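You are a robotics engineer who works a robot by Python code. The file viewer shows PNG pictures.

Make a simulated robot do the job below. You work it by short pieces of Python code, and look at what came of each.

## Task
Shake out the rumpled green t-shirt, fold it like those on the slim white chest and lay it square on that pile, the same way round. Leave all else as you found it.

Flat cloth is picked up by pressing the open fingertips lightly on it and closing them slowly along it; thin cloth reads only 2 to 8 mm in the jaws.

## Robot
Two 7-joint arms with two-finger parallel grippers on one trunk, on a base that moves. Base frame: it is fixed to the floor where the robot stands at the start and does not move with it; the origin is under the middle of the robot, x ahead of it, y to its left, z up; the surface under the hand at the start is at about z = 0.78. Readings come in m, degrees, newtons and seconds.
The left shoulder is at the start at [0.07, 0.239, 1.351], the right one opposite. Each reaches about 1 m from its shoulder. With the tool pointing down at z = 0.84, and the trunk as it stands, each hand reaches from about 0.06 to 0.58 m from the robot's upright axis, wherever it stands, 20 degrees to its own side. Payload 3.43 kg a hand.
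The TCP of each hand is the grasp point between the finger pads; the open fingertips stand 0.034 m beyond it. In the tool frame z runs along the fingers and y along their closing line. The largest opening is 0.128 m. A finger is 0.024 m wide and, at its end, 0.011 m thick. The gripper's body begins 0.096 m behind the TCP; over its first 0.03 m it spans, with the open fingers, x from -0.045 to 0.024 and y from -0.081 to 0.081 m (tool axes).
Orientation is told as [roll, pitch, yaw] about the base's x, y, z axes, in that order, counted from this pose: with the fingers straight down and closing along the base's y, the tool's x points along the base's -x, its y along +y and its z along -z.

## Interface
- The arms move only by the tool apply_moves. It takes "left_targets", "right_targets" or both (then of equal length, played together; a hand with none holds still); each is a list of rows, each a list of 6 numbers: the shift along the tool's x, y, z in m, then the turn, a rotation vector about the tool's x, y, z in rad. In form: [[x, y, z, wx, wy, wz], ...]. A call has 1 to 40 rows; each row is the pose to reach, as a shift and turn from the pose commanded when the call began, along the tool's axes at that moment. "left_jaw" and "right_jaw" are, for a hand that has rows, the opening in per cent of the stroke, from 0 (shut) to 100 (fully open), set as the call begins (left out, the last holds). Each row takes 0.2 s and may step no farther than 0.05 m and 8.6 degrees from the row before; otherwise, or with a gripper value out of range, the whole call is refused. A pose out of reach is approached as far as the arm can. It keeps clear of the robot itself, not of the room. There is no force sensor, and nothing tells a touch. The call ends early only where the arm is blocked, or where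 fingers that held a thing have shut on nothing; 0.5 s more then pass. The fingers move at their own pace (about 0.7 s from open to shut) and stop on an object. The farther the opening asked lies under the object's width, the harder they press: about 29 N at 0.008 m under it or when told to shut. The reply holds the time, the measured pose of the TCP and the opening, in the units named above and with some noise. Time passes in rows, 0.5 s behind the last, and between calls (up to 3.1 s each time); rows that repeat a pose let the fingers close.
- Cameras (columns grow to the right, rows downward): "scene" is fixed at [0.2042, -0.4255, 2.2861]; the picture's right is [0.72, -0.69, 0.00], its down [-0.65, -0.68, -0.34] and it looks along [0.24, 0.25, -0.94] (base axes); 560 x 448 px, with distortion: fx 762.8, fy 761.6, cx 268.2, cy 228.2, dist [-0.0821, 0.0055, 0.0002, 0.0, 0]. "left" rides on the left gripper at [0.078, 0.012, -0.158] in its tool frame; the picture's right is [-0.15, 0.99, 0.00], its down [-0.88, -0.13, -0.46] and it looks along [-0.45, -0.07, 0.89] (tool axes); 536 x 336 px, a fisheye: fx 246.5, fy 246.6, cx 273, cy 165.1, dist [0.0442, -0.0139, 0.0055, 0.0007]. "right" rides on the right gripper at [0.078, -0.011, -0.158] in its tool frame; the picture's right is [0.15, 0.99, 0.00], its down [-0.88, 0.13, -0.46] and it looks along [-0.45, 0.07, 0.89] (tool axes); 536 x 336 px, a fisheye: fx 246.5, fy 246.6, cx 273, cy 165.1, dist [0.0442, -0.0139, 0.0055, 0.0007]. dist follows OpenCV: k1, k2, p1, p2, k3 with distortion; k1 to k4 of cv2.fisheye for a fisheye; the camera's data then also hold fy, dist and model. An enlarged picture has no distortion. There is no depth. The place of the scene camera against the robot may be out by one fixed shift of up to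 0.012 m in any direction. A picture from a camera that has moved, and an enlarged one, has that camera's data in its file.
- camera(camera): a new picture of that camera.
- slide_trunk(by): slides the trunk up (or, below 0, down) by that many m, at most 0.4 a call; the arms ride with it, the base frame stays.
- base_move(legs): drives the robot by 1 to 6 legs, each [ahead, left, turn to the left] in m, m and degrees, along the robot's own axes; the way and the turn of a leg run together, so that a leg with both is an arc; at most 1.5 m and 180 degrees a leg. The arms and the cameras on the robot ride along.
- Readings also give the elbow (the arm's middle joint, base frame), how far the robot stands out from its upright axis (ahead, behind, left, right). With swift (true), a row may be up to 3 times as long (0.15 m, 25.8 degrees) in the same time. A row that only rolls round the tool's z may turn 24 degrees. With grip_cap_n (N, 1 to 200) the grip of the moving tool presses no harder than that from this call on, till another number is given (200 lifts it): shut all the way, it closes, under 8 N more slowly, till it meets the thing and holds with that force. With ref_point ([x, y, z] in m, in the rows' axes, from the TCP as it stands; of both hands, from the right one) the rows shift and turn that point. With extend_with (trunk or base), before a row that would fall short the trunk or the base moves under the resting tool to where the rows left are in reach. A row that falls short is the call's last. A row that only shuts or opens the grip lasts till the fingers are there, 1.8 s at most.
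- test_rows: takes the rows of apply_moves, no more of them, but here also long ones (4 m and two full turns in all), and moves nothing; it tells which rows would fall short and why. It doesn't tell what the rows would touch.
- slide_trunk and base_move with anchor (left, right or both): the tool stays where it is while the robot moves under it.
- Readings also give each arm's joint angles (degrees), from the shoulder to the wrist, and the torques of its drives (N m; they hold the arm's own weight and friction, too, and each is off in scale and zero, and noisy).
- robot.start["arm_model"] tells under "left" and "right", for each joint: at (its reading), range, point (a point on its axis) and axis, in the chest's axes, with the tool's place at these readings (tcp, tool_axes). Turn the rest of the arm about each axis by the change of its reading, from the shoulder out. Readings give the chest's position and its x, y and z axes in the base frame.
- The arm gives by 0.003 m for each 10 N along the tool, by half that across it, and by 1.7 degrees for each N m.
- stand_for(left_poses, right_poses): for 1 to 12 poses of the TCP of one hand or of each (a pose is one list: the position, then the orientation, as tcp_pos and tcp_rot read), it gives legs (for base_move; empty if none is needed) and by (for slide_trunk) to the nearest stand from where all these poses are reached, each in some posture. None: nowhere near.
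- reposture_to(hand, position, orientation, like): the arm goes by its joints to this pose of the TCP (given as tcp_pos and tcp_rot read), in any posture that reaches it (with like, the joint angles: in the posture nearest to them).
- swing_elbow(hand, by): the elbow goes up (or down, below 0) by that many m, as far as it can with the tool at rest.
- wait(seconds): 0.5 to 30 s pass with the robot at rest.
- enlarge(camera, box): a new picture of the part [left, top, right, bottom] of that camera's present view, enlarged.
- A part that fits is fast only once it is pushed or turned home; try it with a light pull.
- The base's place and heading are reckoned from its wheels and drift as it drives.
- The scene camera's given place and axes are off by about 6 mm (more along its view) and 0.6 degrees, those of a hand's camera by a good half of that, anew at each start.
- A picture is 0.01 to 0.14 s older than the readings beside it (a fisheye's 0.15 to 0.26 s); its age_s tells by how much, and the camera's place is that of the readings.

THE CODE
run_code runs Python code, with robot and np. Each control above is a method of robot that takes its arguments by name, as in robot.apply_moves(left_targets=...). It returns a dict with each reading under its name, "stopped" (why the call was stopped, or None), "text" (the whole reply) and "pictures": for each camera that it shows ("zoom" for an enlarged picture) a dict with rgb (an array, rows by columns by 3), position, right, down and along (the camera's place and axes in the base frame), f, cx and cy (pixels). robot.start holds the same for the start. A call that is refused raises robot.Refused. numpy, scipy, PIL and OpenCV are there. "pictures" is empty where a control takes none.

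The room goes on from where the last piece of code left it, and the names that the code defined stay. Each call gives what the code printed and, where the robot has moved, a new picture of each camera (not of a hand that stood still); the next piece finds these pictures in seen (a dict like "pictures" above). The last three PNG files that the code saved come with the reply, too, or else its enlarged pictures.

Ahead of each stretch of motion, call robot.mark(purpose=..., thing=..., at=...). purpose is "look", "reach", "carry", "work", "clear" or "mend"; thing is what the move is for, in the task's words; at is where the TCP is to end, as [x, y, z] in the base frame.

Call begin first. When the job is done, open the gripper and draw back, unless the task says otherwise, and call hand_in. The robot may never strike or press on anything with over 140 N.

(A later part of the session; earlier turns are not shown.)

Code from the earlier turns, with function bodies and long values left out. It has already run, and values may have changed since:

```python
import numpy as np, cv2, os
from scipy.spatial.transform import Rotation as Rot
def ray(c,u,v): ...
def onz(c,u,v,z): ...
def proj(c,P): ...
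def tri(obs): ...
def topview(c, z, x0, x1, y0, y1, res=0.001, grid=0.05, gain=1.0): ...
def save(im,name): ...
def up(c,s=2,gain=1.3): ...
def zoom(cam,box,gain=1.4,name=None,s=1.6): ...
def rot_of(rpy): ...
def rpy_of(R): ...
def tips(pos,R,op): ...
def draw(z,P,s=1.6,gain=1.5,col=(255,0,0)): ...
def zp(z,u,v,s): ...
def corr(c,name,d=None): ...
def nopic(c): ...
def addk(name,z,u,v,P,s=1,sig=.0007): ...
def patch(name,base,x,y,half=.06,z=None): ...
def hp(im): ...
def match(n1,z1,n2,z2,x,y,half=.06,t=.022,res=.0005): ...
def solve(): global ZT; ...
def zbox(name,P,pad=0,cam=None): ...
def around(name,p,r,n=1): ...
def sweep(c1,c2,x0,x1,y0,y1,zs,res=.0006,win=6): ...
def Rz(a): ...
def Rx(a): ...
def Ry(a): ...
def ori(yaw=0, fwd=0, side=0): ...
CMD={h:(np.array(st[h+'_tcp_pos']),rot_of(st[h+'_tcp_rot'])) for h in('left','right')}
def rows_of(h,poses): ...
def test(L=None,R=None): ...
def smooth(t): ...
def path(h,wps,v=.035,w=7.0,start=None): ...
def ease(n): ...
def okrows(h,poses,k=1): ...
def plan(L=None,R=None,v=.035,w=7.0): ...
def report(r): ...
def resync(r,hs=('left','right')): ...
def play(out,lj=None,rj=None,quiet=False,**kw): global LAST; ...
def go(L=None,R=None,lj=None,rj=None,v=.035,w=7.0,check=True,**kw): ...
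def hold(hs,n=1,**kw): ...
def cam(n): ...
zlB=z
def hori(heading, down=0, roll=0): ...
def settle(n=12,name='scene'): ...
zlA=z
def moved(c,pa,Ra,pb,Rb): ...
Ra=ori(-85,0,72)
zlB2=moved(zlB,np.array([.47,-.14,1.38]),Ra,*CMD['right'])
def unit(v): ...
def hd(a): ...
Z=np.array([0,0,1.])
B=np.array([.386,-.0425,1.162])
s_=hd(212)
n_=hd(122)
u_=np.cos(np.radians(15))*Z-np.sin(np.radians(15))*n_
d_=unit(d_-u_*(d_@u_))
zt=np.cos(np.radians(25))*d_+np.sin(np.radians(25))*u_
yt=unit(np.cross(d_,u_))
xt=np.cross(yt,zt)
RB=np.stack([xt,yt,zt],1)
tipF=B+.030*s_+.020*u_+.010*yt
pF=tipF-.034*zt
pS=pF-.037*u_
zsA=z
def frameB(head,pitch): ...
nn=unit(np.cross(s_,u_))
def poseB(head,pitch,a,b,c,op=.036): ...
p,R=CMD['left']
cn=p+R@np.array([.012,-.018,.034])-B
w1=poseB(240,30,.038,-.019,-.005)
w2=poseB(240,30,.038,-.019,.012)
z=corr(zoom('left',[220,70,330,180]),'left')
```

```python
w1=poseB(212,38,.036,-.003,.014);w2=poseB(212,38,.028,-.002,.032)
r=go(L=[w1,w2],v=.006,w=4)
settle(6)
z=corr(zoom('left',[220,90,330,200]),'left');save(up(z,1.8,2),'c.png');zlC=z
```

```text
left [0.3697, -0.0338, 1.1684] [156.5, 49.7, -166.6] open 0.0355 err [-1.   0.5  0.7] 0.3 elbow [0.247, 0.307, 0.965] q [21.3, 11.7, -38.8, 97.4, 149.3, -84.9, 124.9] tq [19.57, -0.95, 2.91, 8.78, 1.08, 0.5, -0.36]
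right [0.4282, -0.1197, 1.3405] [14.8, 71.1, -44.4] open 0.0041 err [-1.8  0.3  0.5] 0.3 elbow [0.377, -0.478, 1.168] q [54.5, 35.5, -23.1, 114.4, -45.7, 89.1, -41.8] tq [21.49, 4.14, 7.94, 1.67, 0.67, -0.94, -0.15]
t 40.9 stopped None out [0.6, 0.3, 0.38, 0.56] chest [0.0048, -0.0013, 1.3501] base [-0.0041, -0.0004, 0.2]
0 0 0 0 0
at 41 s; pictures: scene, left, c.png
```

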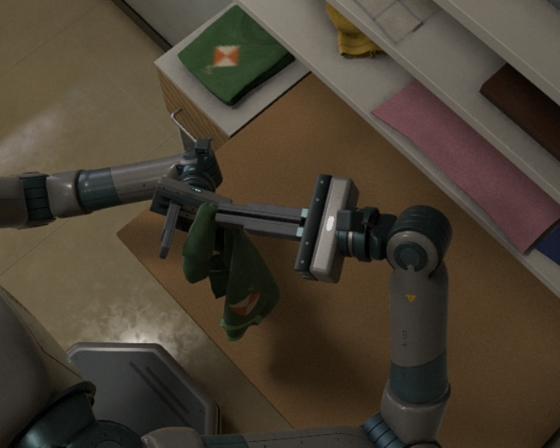

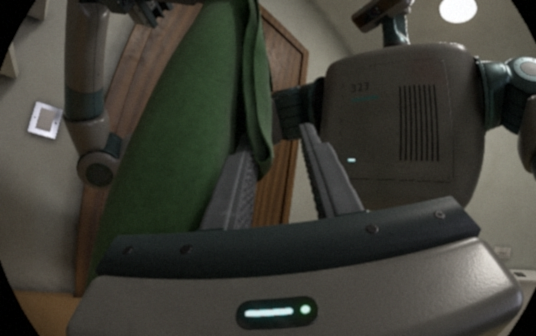

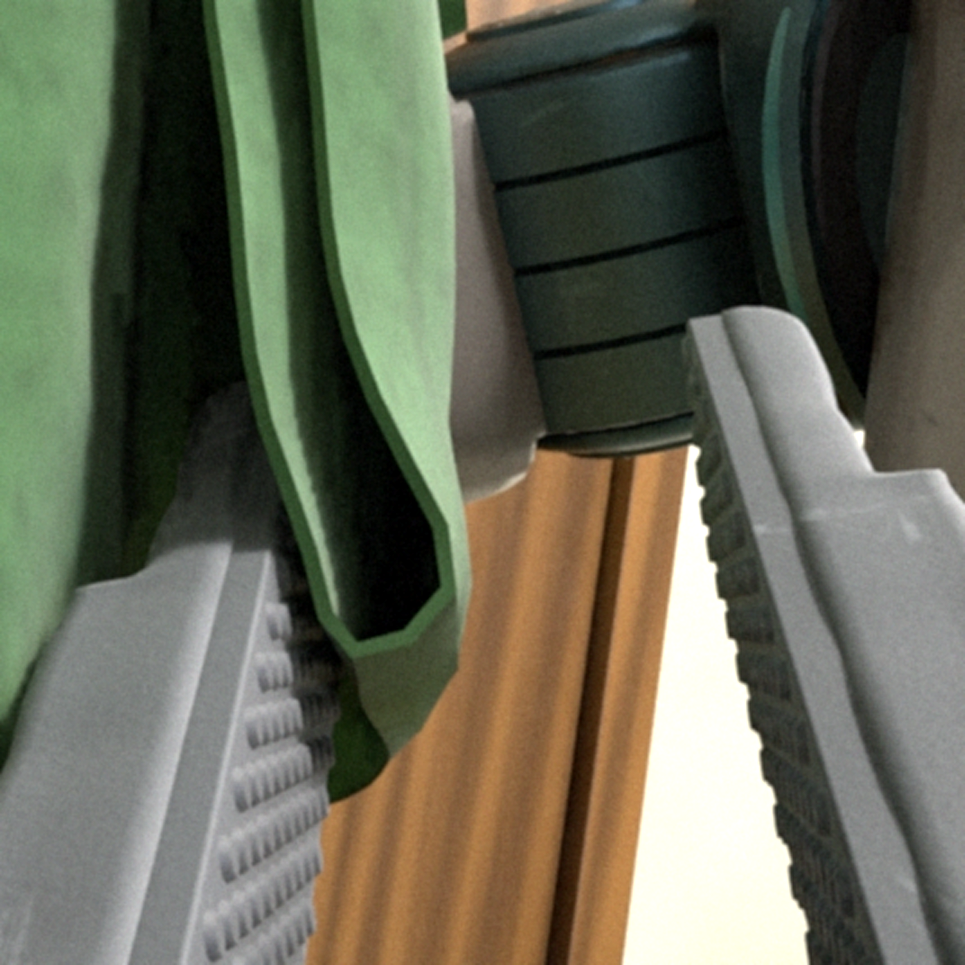

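```python
p,R=CMD['left']
r=go(L=[(p+R@np.array([.007,0,.003]),R)],v=.006,quiet=True)
r=hold(['left'],1,lj=0)
z=corr(zoom('left',[220,90,330,200]),'left');save(up(z,1.5,2),'c.png');zlC=z
```

```text
left [0.3724, -0.034, 1.1755] [156.5, 49.6, -166.5] open 0.003 err [-1.   0.9  0.7] 0.2 elbow [0.251, 0.306, 0.967] q [21.8, 11.7, -38.6, 97.8, 149.6, -84.1, 125.6] tq [20.49, -0.26, 3.24, 8.06, 1.03, 0.57, -0.51]
right [0.4283, -0.1195, 1.3405] [14.8, 71.1, -44.4] open 0.0041 err [-1.7  0.5  0.5] 0.3 elbow [0.377, -0.478, 1.168] q [54.5, 35.5, -23.1, 114.4, -45.7, 89.1, -41.8] tq [20.84, 4.35, 7.54, 1.77, 0.64, -0.93, -0.1]
t 42.6 stopped None out [0.6, 0.3, 0.38, 0.56] chest [0.0048, -0.0012, 1.3502] base [-0.0041, -0.0004, 0.2]
at 43 s; pictures: scene, left, c.png
```

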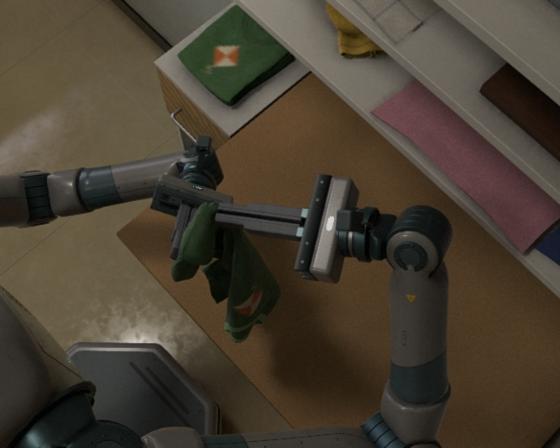

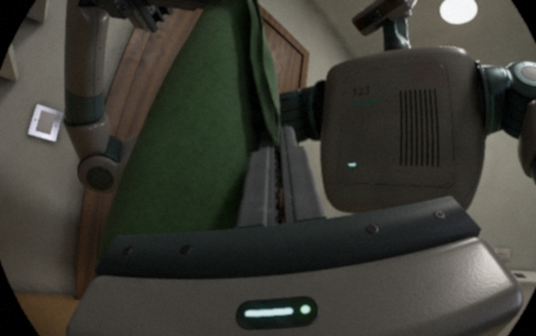

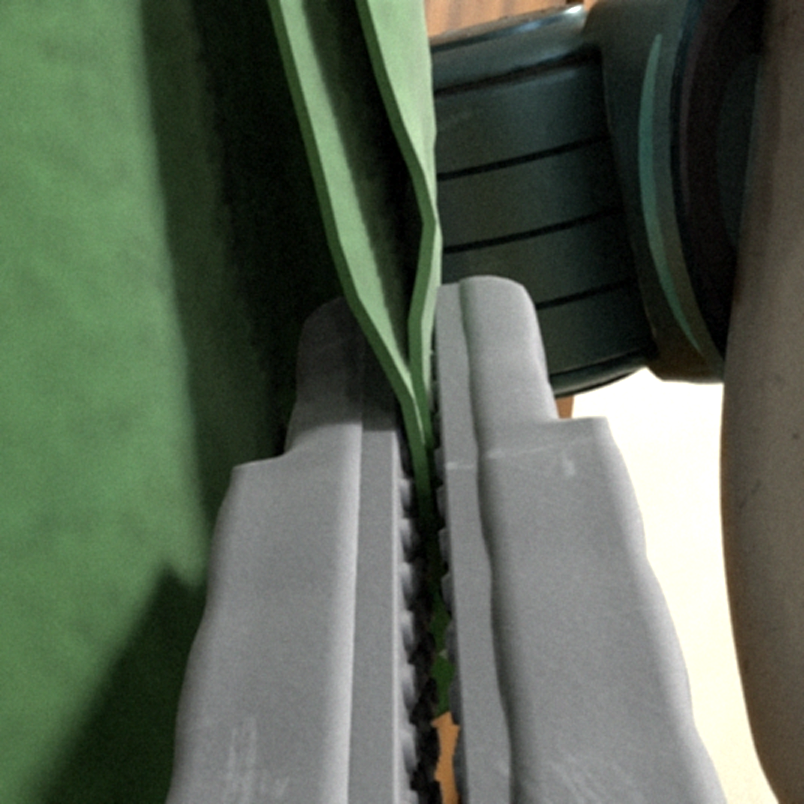

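```python
for side,z in[(-38,1.3),(-38,1.36),(-45,1.36),(-55,1.4),(-45,1.42),(-20,1.3)]:
    o=plan(L=[([.40,.04,1.25],ori(70,0,-80)),([.44,.0,z],ori(90,0,side))],R=[([.43,-.14,1.3],ori(-85,0,72)),([.44,-.16,z-.1],ori(-90,0,80))])
    print(side,z,len(o['left']),test(o['left'],o['right'])['text'])
print(Rot.from_matrix(CMD['left'][1].T@ori(70,0,-80)).as_rotvec(degrees=True))
```

```text
-38 1.3 19 every row is in reach
-38 1.36 19 every row is in reach
-45 1.36 18 every row is in reach
-55 1.4 17 every row is in reach
-45 1.42 18 every row is in reach
-20 1.3 21 every row is in reach
[ 47.40507209 -45.62584227  45.5055112 ]
at 45 s; pictures: scene
```

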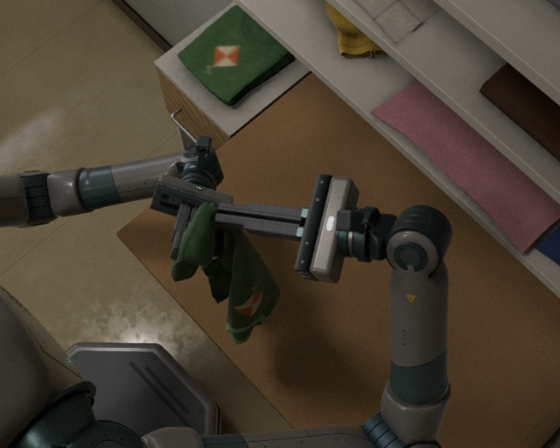

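```python
def gripdist(o,a=.02,b=.03): return np.array([np.linalg.norm(l[0]+a*l[1][:,2]-r[0]-b*r[1][:,2]) for l,r in zip(o['left'],o['right'])])
o=plan(L=[([.40,.075,1.25],ori(70,0,-85)),([.44,.08,1.38],ori(90,0,-42))],R=[([.43,-.095,1.31],ori(-70,0,75)),([.44,-.075,1.26],ori(-90,0,82))],v=.025,w=6)
print(gripdist(o).round(3),test(o['left'],o['right'])['text'])
assert gripdist(o).max()<.178
robot.mark(purpose='work',thing='green t-shirt: hang it from the hem corner',at=[.44,.08,1.38])
r=play(o)
z=around('scene',[.44,0,1.2],.2);save(up(z,1.7,1.9),'b.png')
```

```text
[0.163 0.166 0.167 0.167 0.167 0.165 0.162 0.159 0.155 0.15  0.145 0.139
 0.133 0.127 0.121 0.118 0.118 0.123 0.133 0.147 0.156] every row is in reach
left [0.4388, 0.0824, 1.3798] [0.0, 42.0, 90.2] open 0.003 err [-1.2  2.4 -0.2] 0.2 elbow [0.365, 0.543, 1.423] q [101.1, 49.0, -66.3, 125.3, 120.9, -69.2, 172.9] tq [25.4, 0.54, 7.95, -3.19, 0.41, 1.25, -0.51]
right [0.4382, -0.0728, 1.2613] [1.1, 81.9, -88.8] open 0.0041 err [-1.8  2.2  1.3] 0.2 elbow [0.269, -0.501, 1.075] q [30.4, 38.9, -18.1, 132.9, -72.9, 59.8, -28.3] tq [14.58, 7.34, 7.06, 2.73, 0.08, -0.39, -0.07]
t 49.9 stopped None out [0.5, 0.3, 0.62, 0.58] chest [0.0044, 0.0001, 1.3516] base [-0.0041, -0.0004, 0.2]
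at 50 s; pictures: scene, right, left, b.png
```

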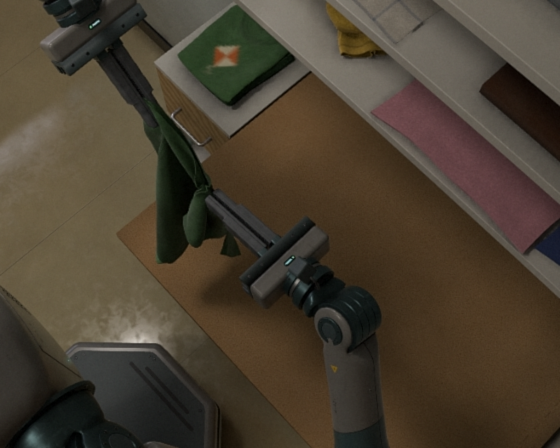

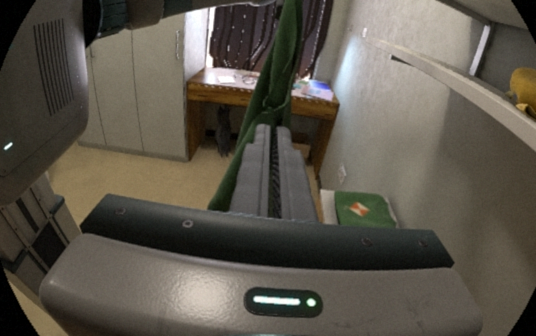

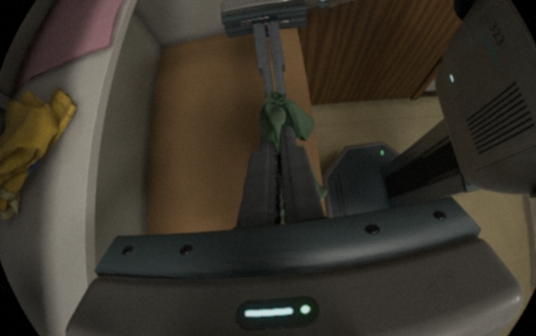

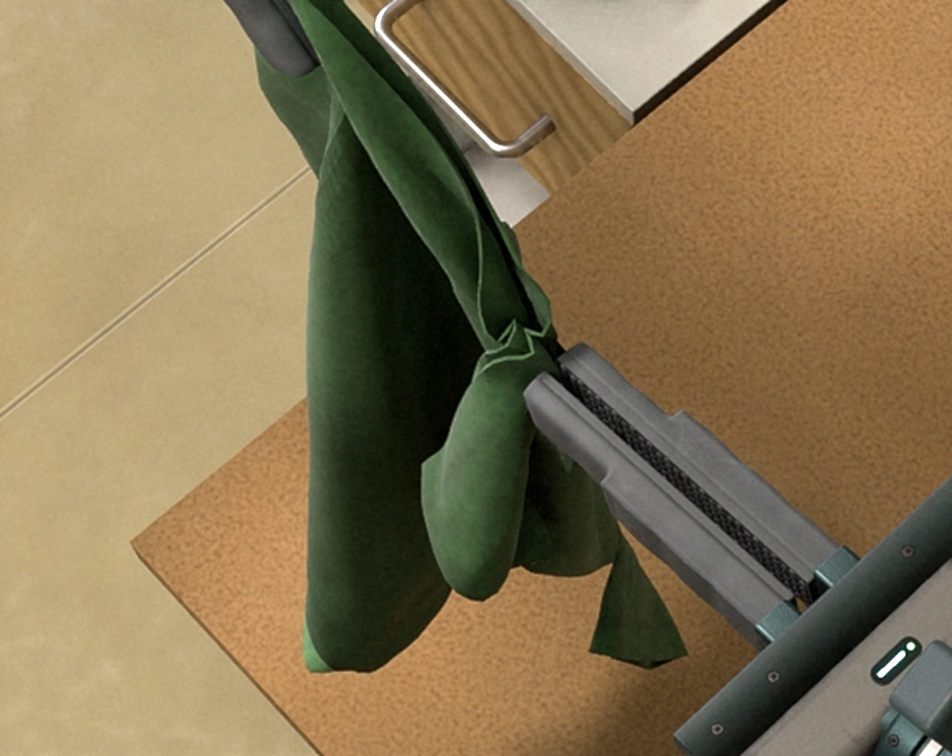

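```python
robot.mark(purpose='reach',thing='free hem corner of the green t-shirt',at=[.44,-.11,1.10])
p,R=CMD['right']
r=go(R=[([.44,-.105,1.24],R),([.44,-.11,1.10],hori(90,5))],rj=.05,v=.02)
robot.wait(seconds=5)
settle(8)
z=around('scene',[.44,0.06,1.12],.2);save(up(z,1.7,1.9),'b.png');zsA=z
z=corr(zoom('right',[170,0,380,210]),'right');save(up(z,1.8,1.7),'c.png');zrA=z
z=corr(zoom('left',[215,80,355,220]),'left');save(up(z,1.5,1.9),'a.png');zlA=z
```

```text
left [0.4387, 0.0824, 1.3807] [0.0, 42.1, 90.1] open 0.003 err [-1.3  2.4  0.7] 0.1 elbow [0.365, 0.543, 1.423] q [101.1, 49.0, -66.1, 125.3, 120.9, -69.2, 172.8] tq [23.79, -1.25, 7.89, -2.82, 0.39, 1.23, -0.5]
right [0.4383, -0.109, 1.1006] [2.4, 84.9, -87.5] open 0.05 err [-1.7  1.   0.6] 0.3 elbow [0.151, -0.489, 1.012] q [8.1, 36.6, -14.0, 120.5, -66.9, 64.4, -61.3] tq [10.86, 9.24, 6.72, 6.42, 0.68, -0.49, -0.16]
t 53.0 stopped None out [0.5, 0.3, 0.62, 0.57] chest [0.0041, 0.0, 1.3516] base [-0.0041, -0.0004, 0.2]
0 0 0 0 0 0 0
at 58 s; pictures: scene, right, b.png, c.png, a.png
```

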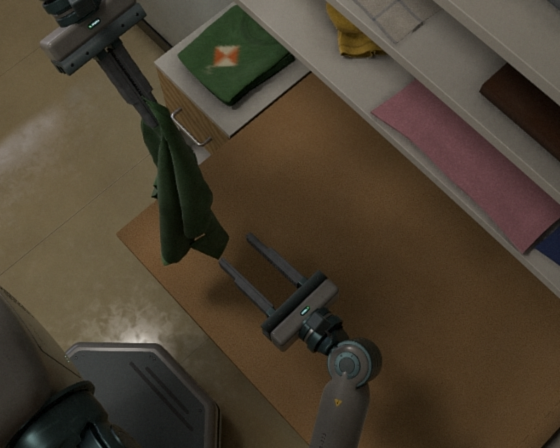

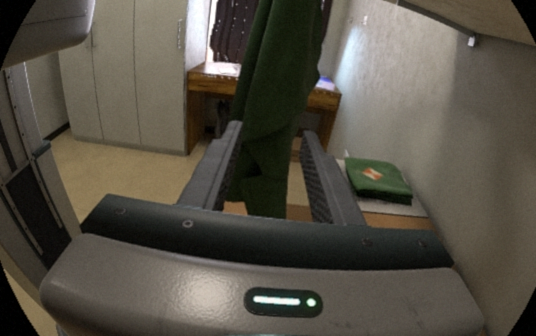

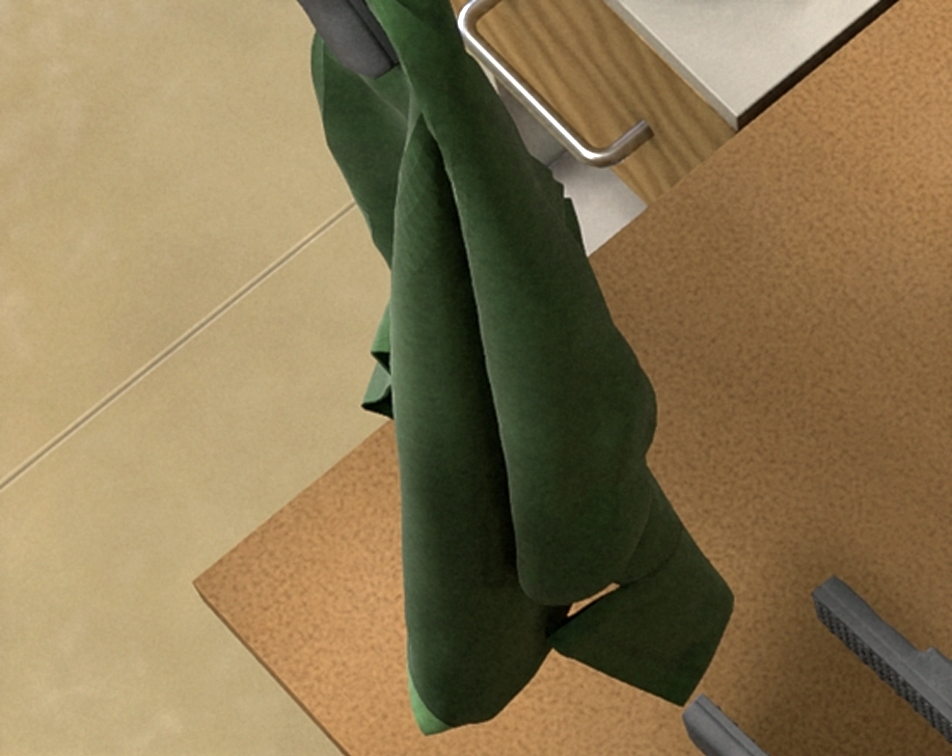

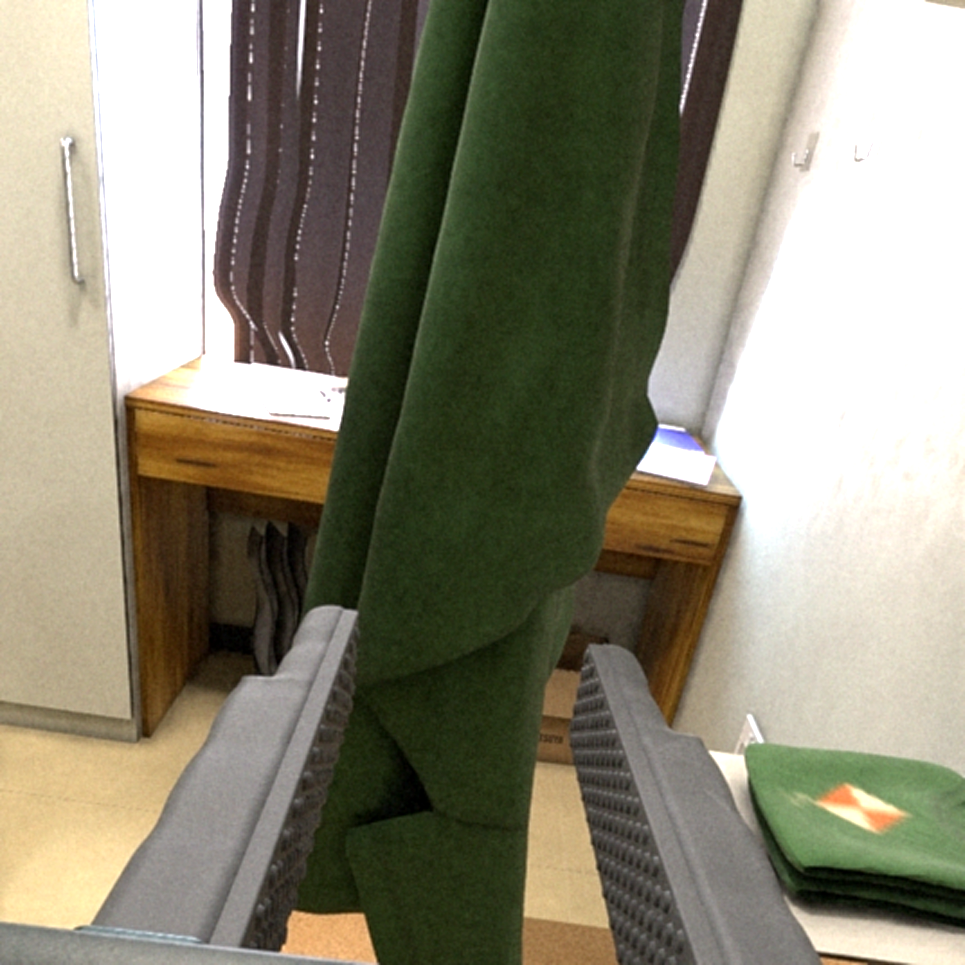

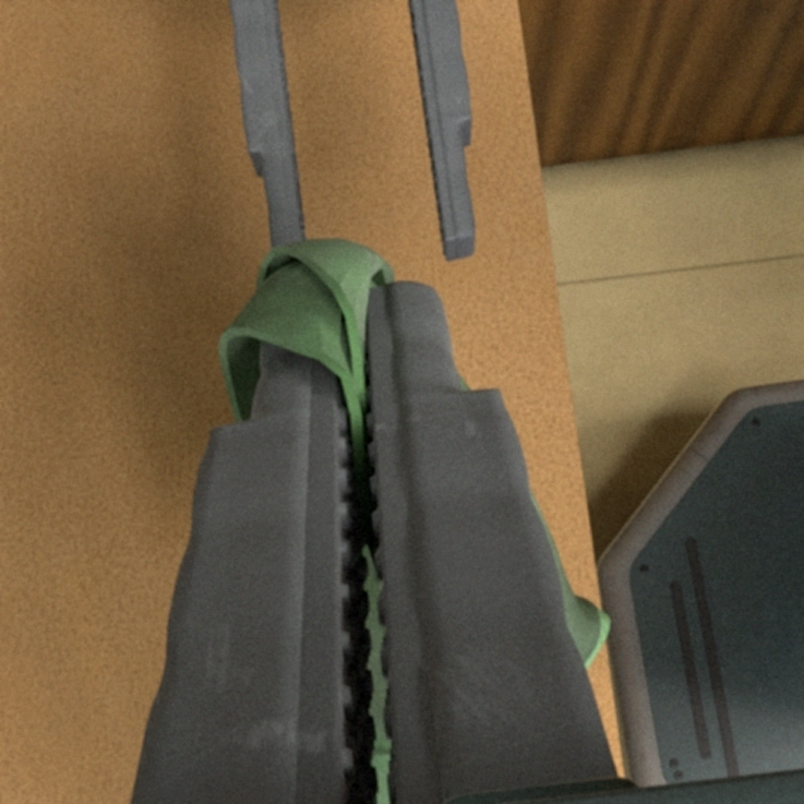

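```python
print(tri([zp(zrA,655,425,1.8),zp(zsA,655,400,1.7)]),tri([zp(zrA,347,828,1.8),zp(zsA,552,645,1.7)]))
robot.mark(purpose='work',thing='green t-shirt: turn its free hem corner to the right hand',at=[.42,.08,1.36])
r=go(L=[([.42,.08,1.36],Rz(-90)@ori(90,0,-25))],R=[([.45,-.11,1.10],hori(100,5))],v=.02,w=5)
robot.wait(seconds=3)
settle(8)
z=around('scene',[.42,0.06,1.10],.2);save(up(z,1.7,1.9),'b.png');zsA=z
z=corr(zoom('right',[170,0,380,210]),'right');save(up(z,1.8,2),'c.png');zrA=z
```

```text
(array([0.4742, 0.0026, 1.1412]), array([0.0073, 0.0073])) (array([0.4072, 0.0144, 0.9837]), array([0.0003, 0.0003]))
left [0.419, 0.0811, 1.3609] [0.1, 25.0, 0.1] open 0.0026 err [-1.   1.1  0.9] 0.1 elbow [0.449, 0.398, 1.477] q [107.4, 25.9, -76.8, 105.1, 137.0, -106.4, 91.2] tq [27.99, 0.16, 8.37, -1.42, 0.79, 0.24, -0.52]
right [0.4489, -0.1091, 1.1006] [-1.6, 84.8, -81.6] open 0.05 err [-1.1  0.9  0.6] 0.2 elbow [0.196, -0.478, 1.017] q [15.7, 35.2, -17.8, 112.8, -61.2, 74.3, -64.6] tq [12.64, 9.06, 7.15, 6.52, 0.89, -0.45, -0.16]
t 62.7 stopped None out [0.57, 0.3, 0.47, 0.56] chest [0.0049, -0.0007, 1.3501] base [-0.0041, -0.0004, 0.2]
0 0 0 0 0 0 0
at 66 s; pictures: scene, right, left, b.png, c.png
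```

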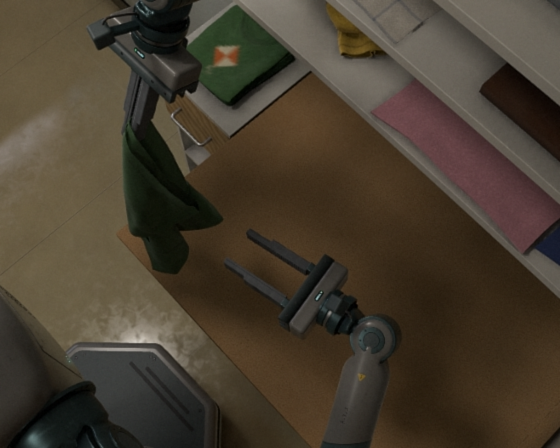

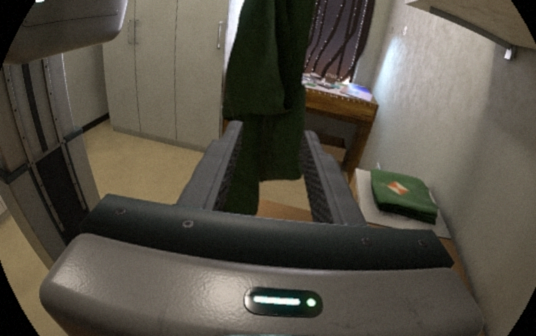

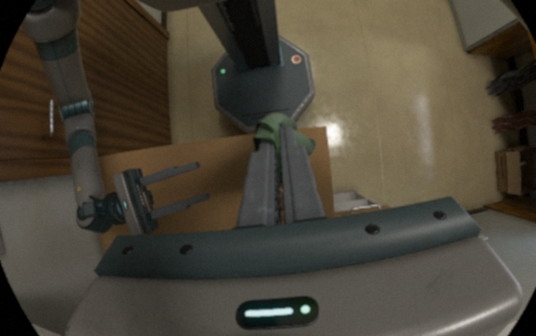

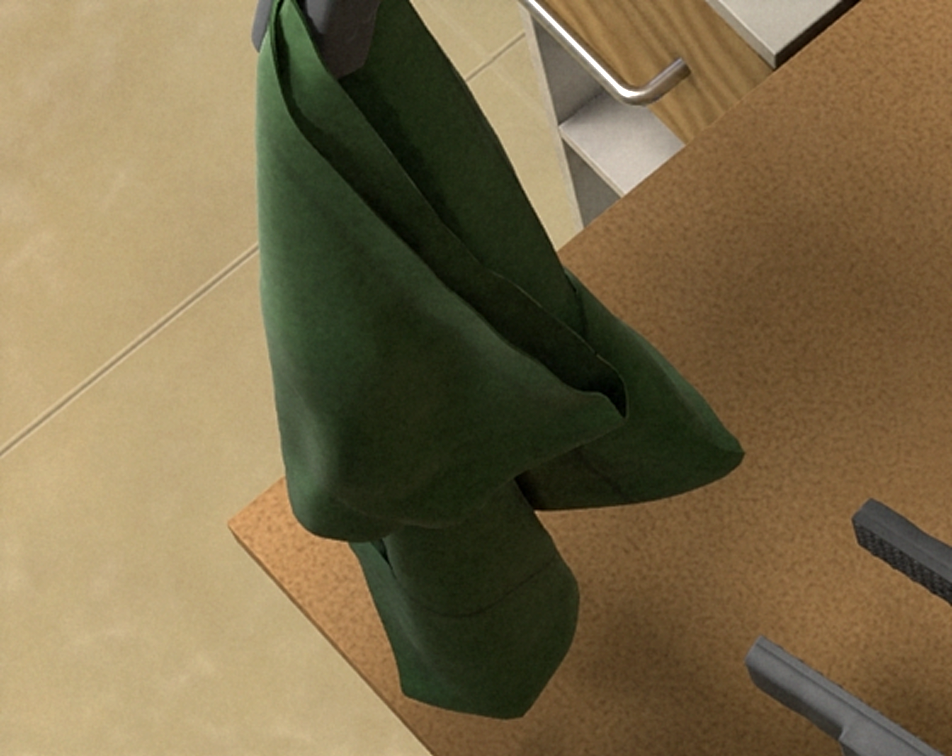

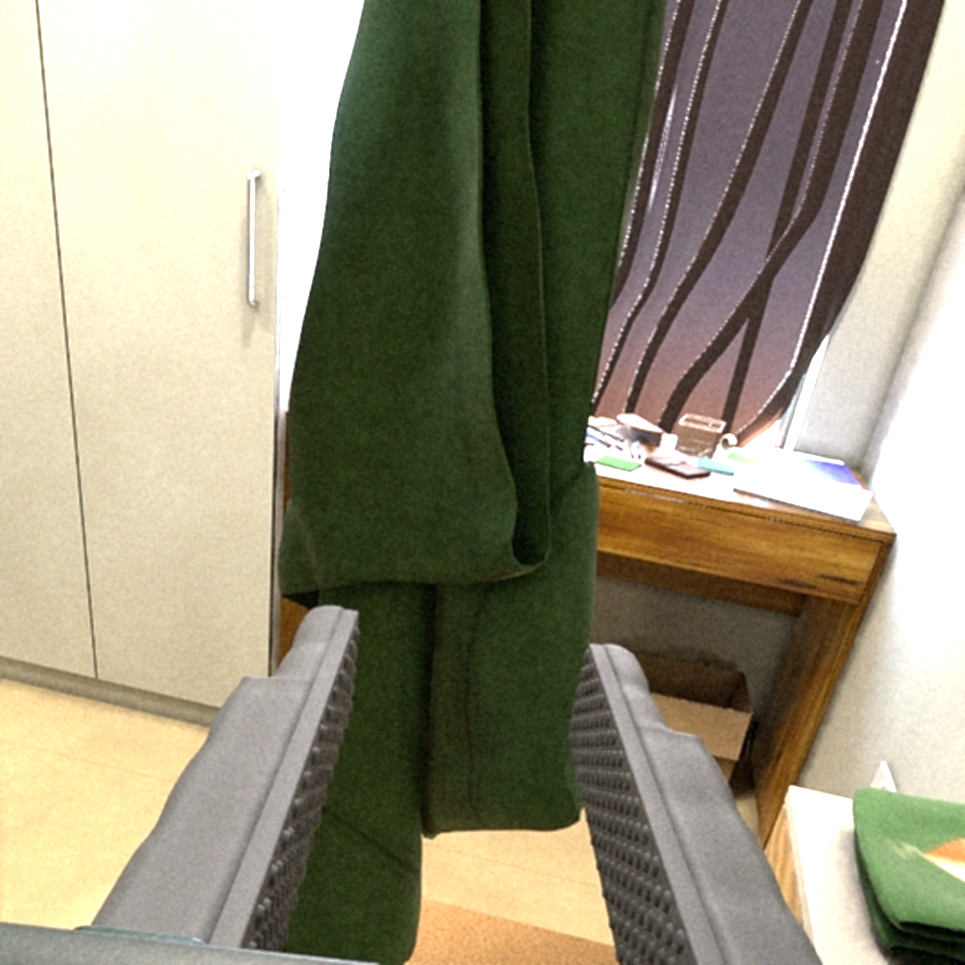

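```python
A_,e=tri([zp(zrA,535,566,1.8),zp(zsA,624,419,1.7)]);print(A_,e)
z=around('scene',A_,.06,3);save(up(z,1.7,3),'b.png');zsB=z
z=around('right',A_,.06,3);save(up(z,1.7,3),'c.png');zrB=z
def curve3d(c1,pts1,s1,c2,poly2,s2):
    # for each point in view 1 find the nearest crossing on a polyline in view 2
    Q=np.concatenate([np.linspace(a,b,40) for a,b in zip(poly2,poly2[1:])])
    for p in pts1:
        best=min((tri([zp(c1,*p,s1),zp(c2,*q,s2)]) for q in Q),key=lambda t:t[1][0]);print(p,best)
print('seam');curve3d(zrA,[(500,580),(450,584),(400,581)],1.8,zsA,[(624,419),(520,476),(470,515),(430,528),(370,515)],1.7)
print('hem out');curve3d(zrA,[(516,520),(500,430),(488,300)],1.8,zsA,[(622,412),(603,395),(570,390),(500,335),(400,245),(300,135)],1.7)
print('hem in');curve3d(zrA,[(549,520),(548,430),(543,300)],1.8,zsA,[(626,415),(625,385),(598,355),(520,290),(440,220),(340,85)],1.7)
```

```text
[0.4437 0.0167 1.0921] [0.0032 0.0032]
seam
(500, 580) (array([0.4365, 0.0197, 1.0852]), array([0.0001, 0.0001]))
(450, 584) (array([0.4194, 0.027 , 1.0776]), array([0.0001, 0.0001]))
(400, 581) (array([0.4011, 0.0329, 1.0727]), array([0.0001, 0.0001]))
hem out
(516, 520) (array([0.4388, 0.013 , 1.1071]), array([0., 0.]))
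(500, 430) (array([0.4291, 0.0201, 1.1302]), array([0., 0.]))
(488, 300) (array([0.4223, 0.0072, 1.1646]), array([0., 0.]))
hem in
(549, 520) (array([0.4476, 0.0305, 1.1039]), array([0., 0.]))
(548, 430) (array([0.4419, 0.0344, 1.1299]), array([0., 0.]))
(543, 300) (array([0.4335, 0.0375, 1.1643]), array([0., 0.]))
at 66 s; pictures: b.png, c.png
```

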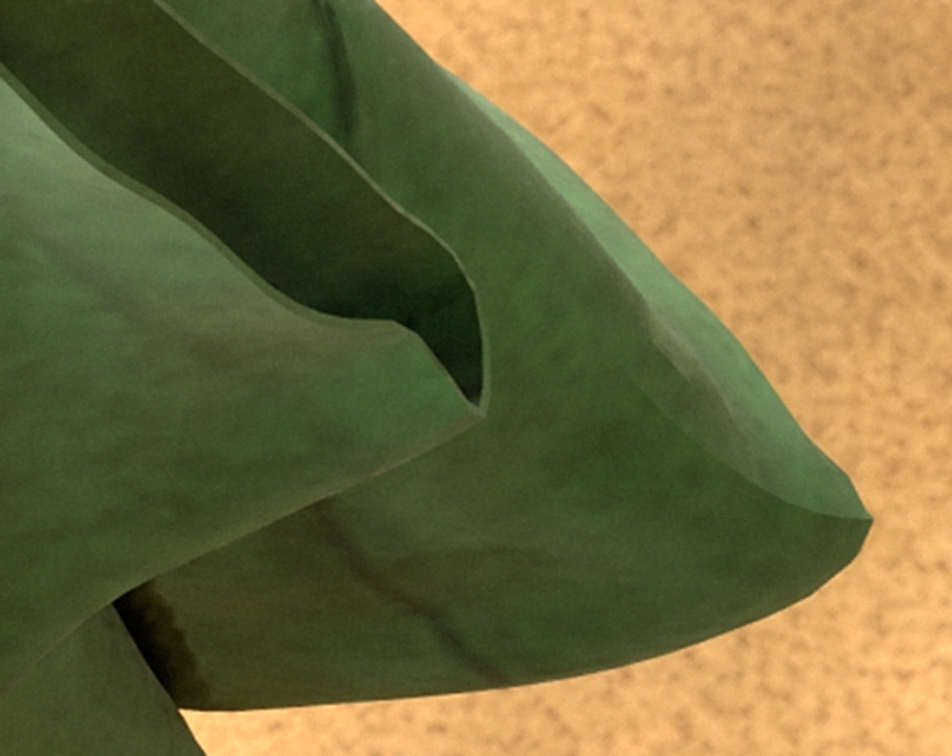

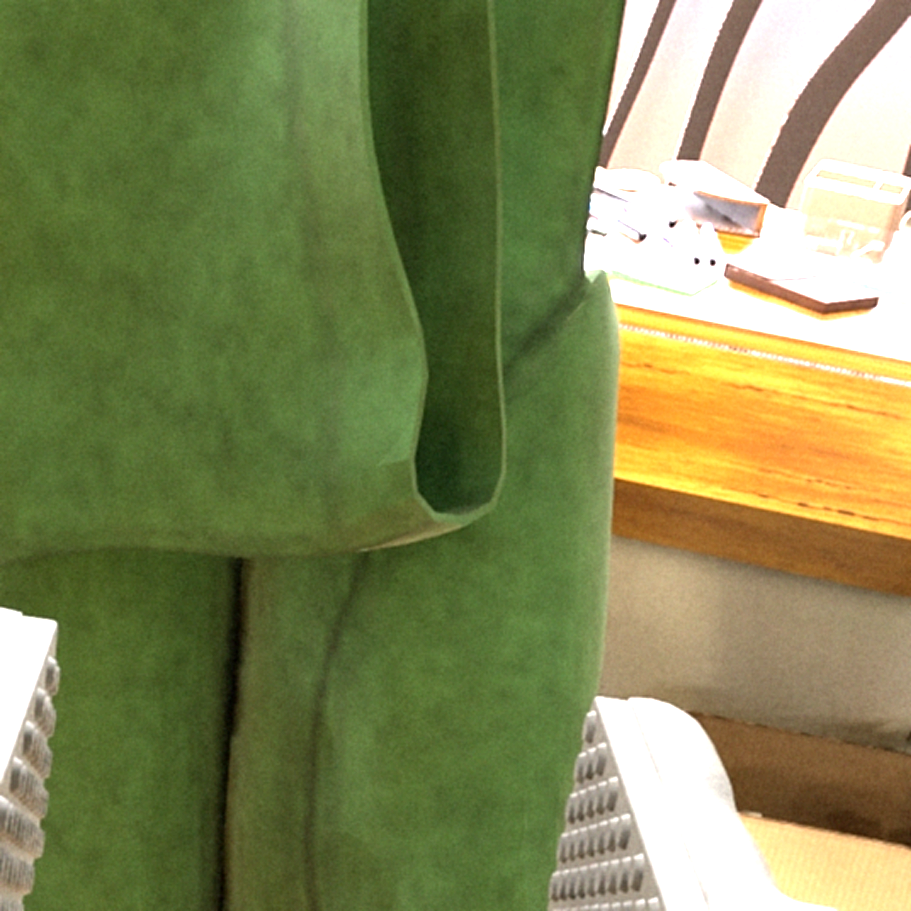

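```python
A_=np.array([.443,.017,1.092])
sA=unit([-.042,.017,-.018]);uA=unit([-.015,.006,.073]);uA=unit(uA-sA*(uA@sA))
RA=hori(148,-14)
print(sA,uA,RA[:,2]@sA,RA[:,2]@uA)
pF=A_+.027*sA+.020*uA-.034*RA[:,2]
pS=pF-.05*RA[:,2]
robot.mark(purpose='reach',thing='free hem corner of the green t-shirt',at=list(pF.round(3)))
r=go(R=[([.49,-.07,1.085],hori(130,-6)),(pS,RA)],v=.025,w=7)
z=around('scene',A_,.07,2);save(up(z,1.7,2.6),'b.png');zsB=z
z=corr(zoom('right',[210,70,330,190]),'right');save(up(z,1.7,2.2),'c.png');zrC=z
```

```text
[-0.86145917  0.34868586 -0.36919679] [-0.34256222  0.13768837  0.92935087] 0.7988280397182846 0.5775065829058063
left [0.4187, 0.0817, 1.3609] [0.1, 25.1, 0.1] open 0.0026 err [-1.3  1.7  0.9] 0.1 elbow [0.449, 0.398, 1.477] q [107.4, 26.0, -76.7, 105.3, 137.1, -106.3, 91.4] tq [28.84, 0.04, 8.31, -1.69, 0.8, 0.22, -0.59]
right [0.4803, -0.013, 1.0807] [-179.7, 76.0, 148.4] open 0.05 err [-1.7  1.   0.4] 0.1 elbow [0.381, -0.307, 1.062] q [44.4, 12.3, -50.1, 62.3, -36.3, 113.4, -85.9] tq [24.04, -0.26, 7.15, 6.3, 0.83, -0.05, -0.11]
t 68.3 stopped None out [0.73, 0.3, 0.47, 0.4] chest [0.0059, 0.0001, 1.3501] base [-0.0041, -0.0004, 0.2]
at 69 s; pictures: scene, right, b.png, c.png
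```

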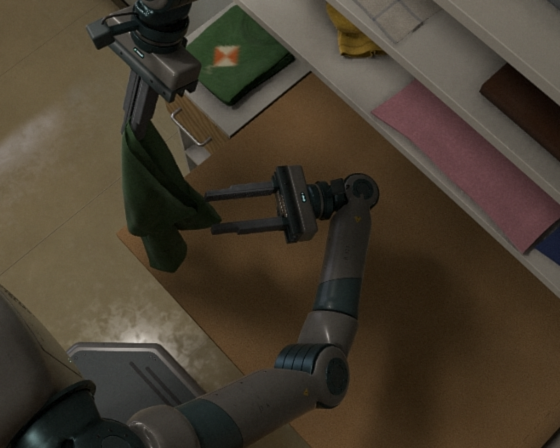

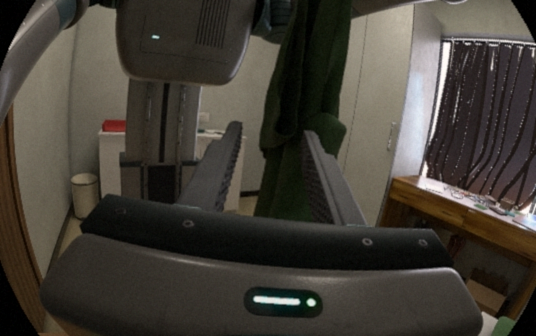

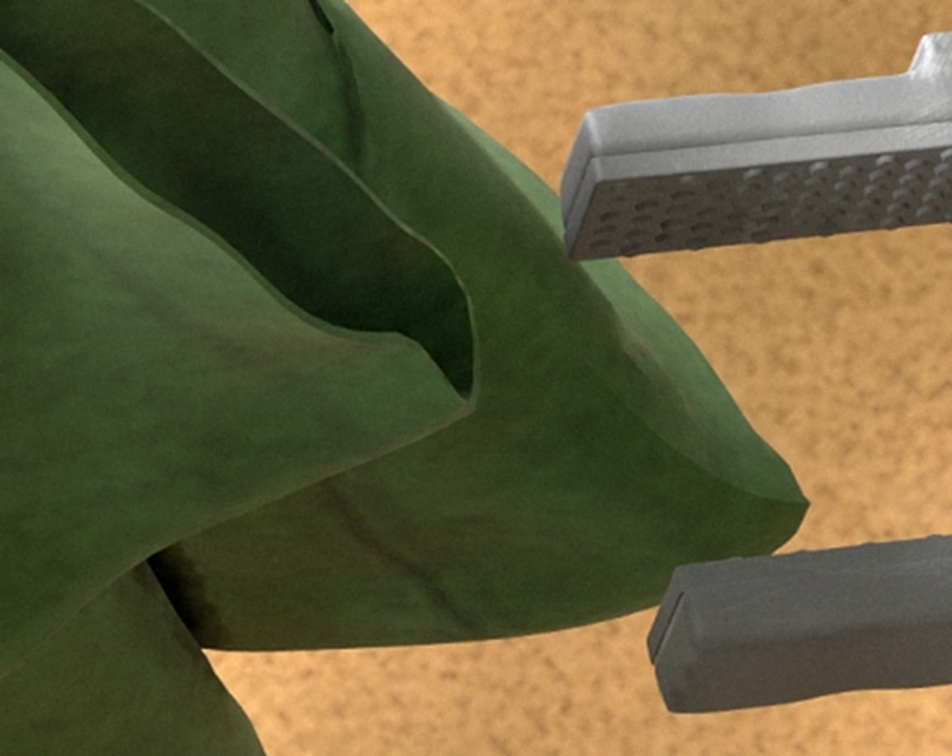

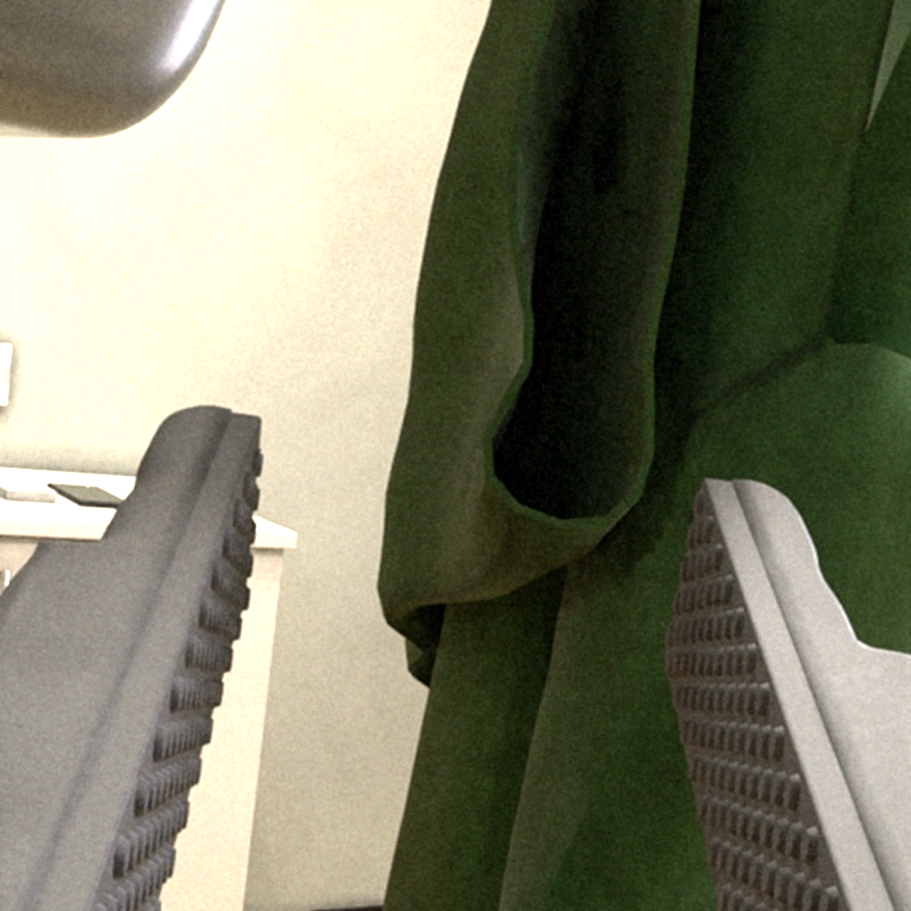

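```python
A_,e=tri([zp(zrC,562,522,1.7),zp(zrB,462,520,1.7)]);print(A_,e)
p,R=CMD['right'];print('tool',R.T@(A_-p))
print(R.T@(tri([zp(zrC,487,445,1.7),zp(zrB,412,460,1.7)])[0]-p),R.T@(tri([zp(zrC,645,480,1.7),zp(zrB,503,478,1.7)])[0]-p))
loc=R.T@(A_-p)
pF=p+R@np.array([loc[0]+.001,loc[1]+.001,loc[2]-.002])
print(pF,test(R=[(pF,R)])['text'])
r=go(R=[(p+R@np.array([loc[0]+.001,loc[1]+.001,.015]),R),(pF,R)],v=.012)
z=corr(zoom('right',[210,90,330,210]),'right');save(up(z,1.5,2.2),'c.png')
z=around('scene',A_,.07,2);save(up(z,1.5,2.6),'b.png')
```

```text
[0.4456 0.0222 1.0903] [0. 0.]
tool [-0.00240791  0.01142456  0.05100454]
[0.0053466  0.00117461 0.05545158] [0.00262932 0.02068902 0.0531226 ]
[0.4479808  0.02189149 1.09078645] every row is in reach
left [0.4189, 0.0823, 1.3606] [0.1, 25.0, 0.2] open 0.0026 err [-1.1  2.3  0.6] 0.2 elbow [0.449, 0.399, 1.477] q [107.4, 26.0, -76.7, 105.3, 137.1, -106.3, 91.3] tq [27.43, 0.57, 8.17, -1.17, 0.69, 0.17, -0.54]
right [0.4468, 0.0234, 1.0914] [-179.7, 76.1, 148.4] open 0.05 err [-1.2  1.5  0.6] 0.2 elbow [0.374, -0.31, 1.056] q [43.3, 13.1, -54.4, 71.1, -34.7, 104.8, -85.1] tq [22.0, -1.0, 7.95, 6.25, 1.06, -0.09, -0.09]
t 70.0 stopped None out [0.7, 0.3, 0.47, 0.4] chest [0.0057, 0.0003, 1.3503] base [-0.0041, -0.0004, 0.2]
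at 71 s; pictures: scene, right, c.png, b.png
```

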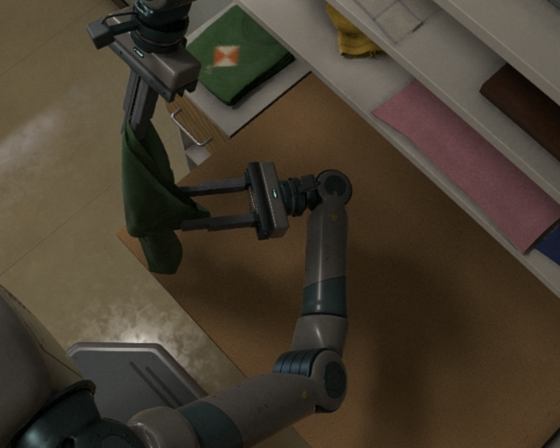

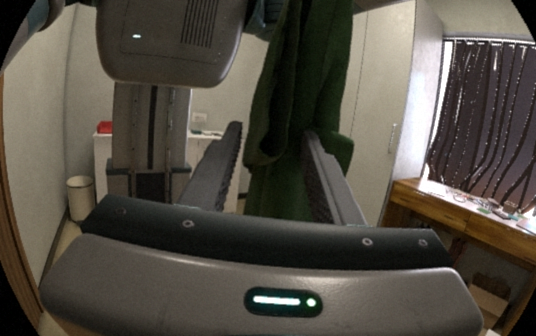

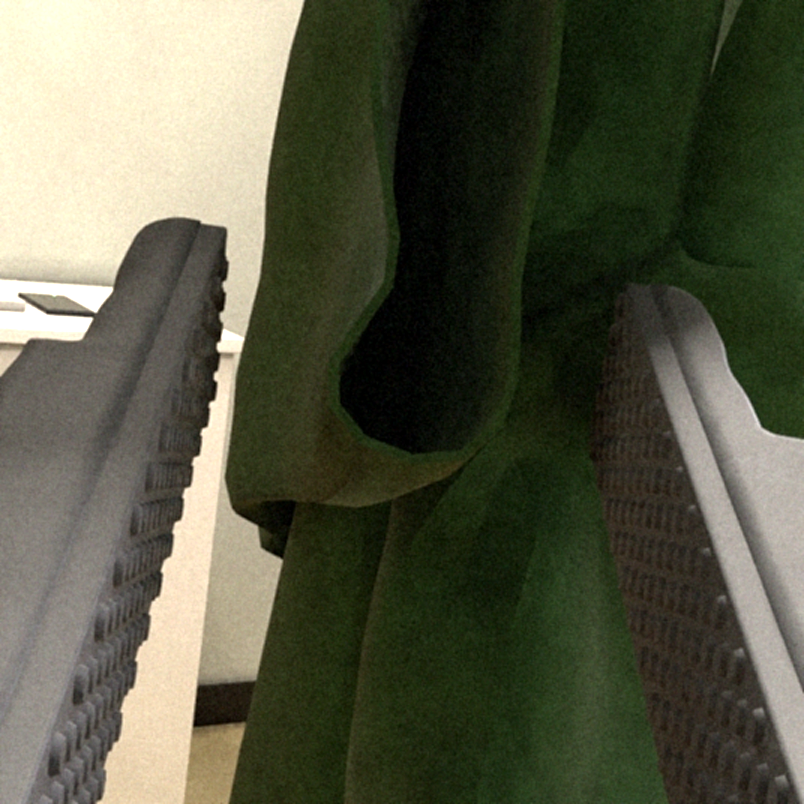

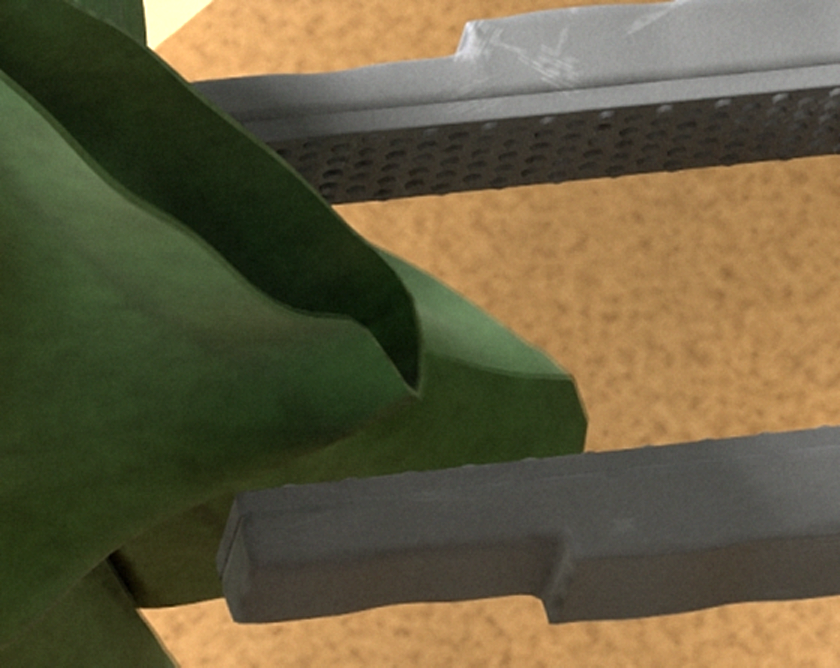

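```python
r=hold(['right'],1,rj=0)
z=corr(zoom('right',[210,90,330,210]),'right');save(up(z,1.5,2.2),'c.png')
z=around('scene',A_,.09,2);save(up(z,1.5,2.6),'b.png')
```

```text
left [0.4189, 0.0823, 1.3606] [0.1, 25.1, 0.2] open 0.0026 err [-1.1  2.3  0.6] 0.2 elbow [0.449, 0.399, 1.477] q [107.4, 26.0, -76.7, 105.3, 137.1, -106.3, 91.3] tq [28.93, 0.56, 8.45, -0.91, 0.76, 0.27, -0.43]
right [0.4468, 0.0236, 1.0915] [-179.3, 76.0, 148.7] open 0.0033 err [-1.2  1.7  0.7] 0.2 elbow [0.374, -0.31, 1.055] q [43.2, 13.1, -54.4, 71.1, -34.6, 104.7, -85.0] tq [22.09, -2.13, 7.78, 6.25, 1.03, -0.05, -0.17]
t 71.9 stopped None out [0.7, 0.3, 0.47, 0.4] chest [0.0058, 0.0003, 1.3503] base [-0.0041, -0.0004, 0.2]
at 73 s; pictures: scene, right, c.png, b.png
```

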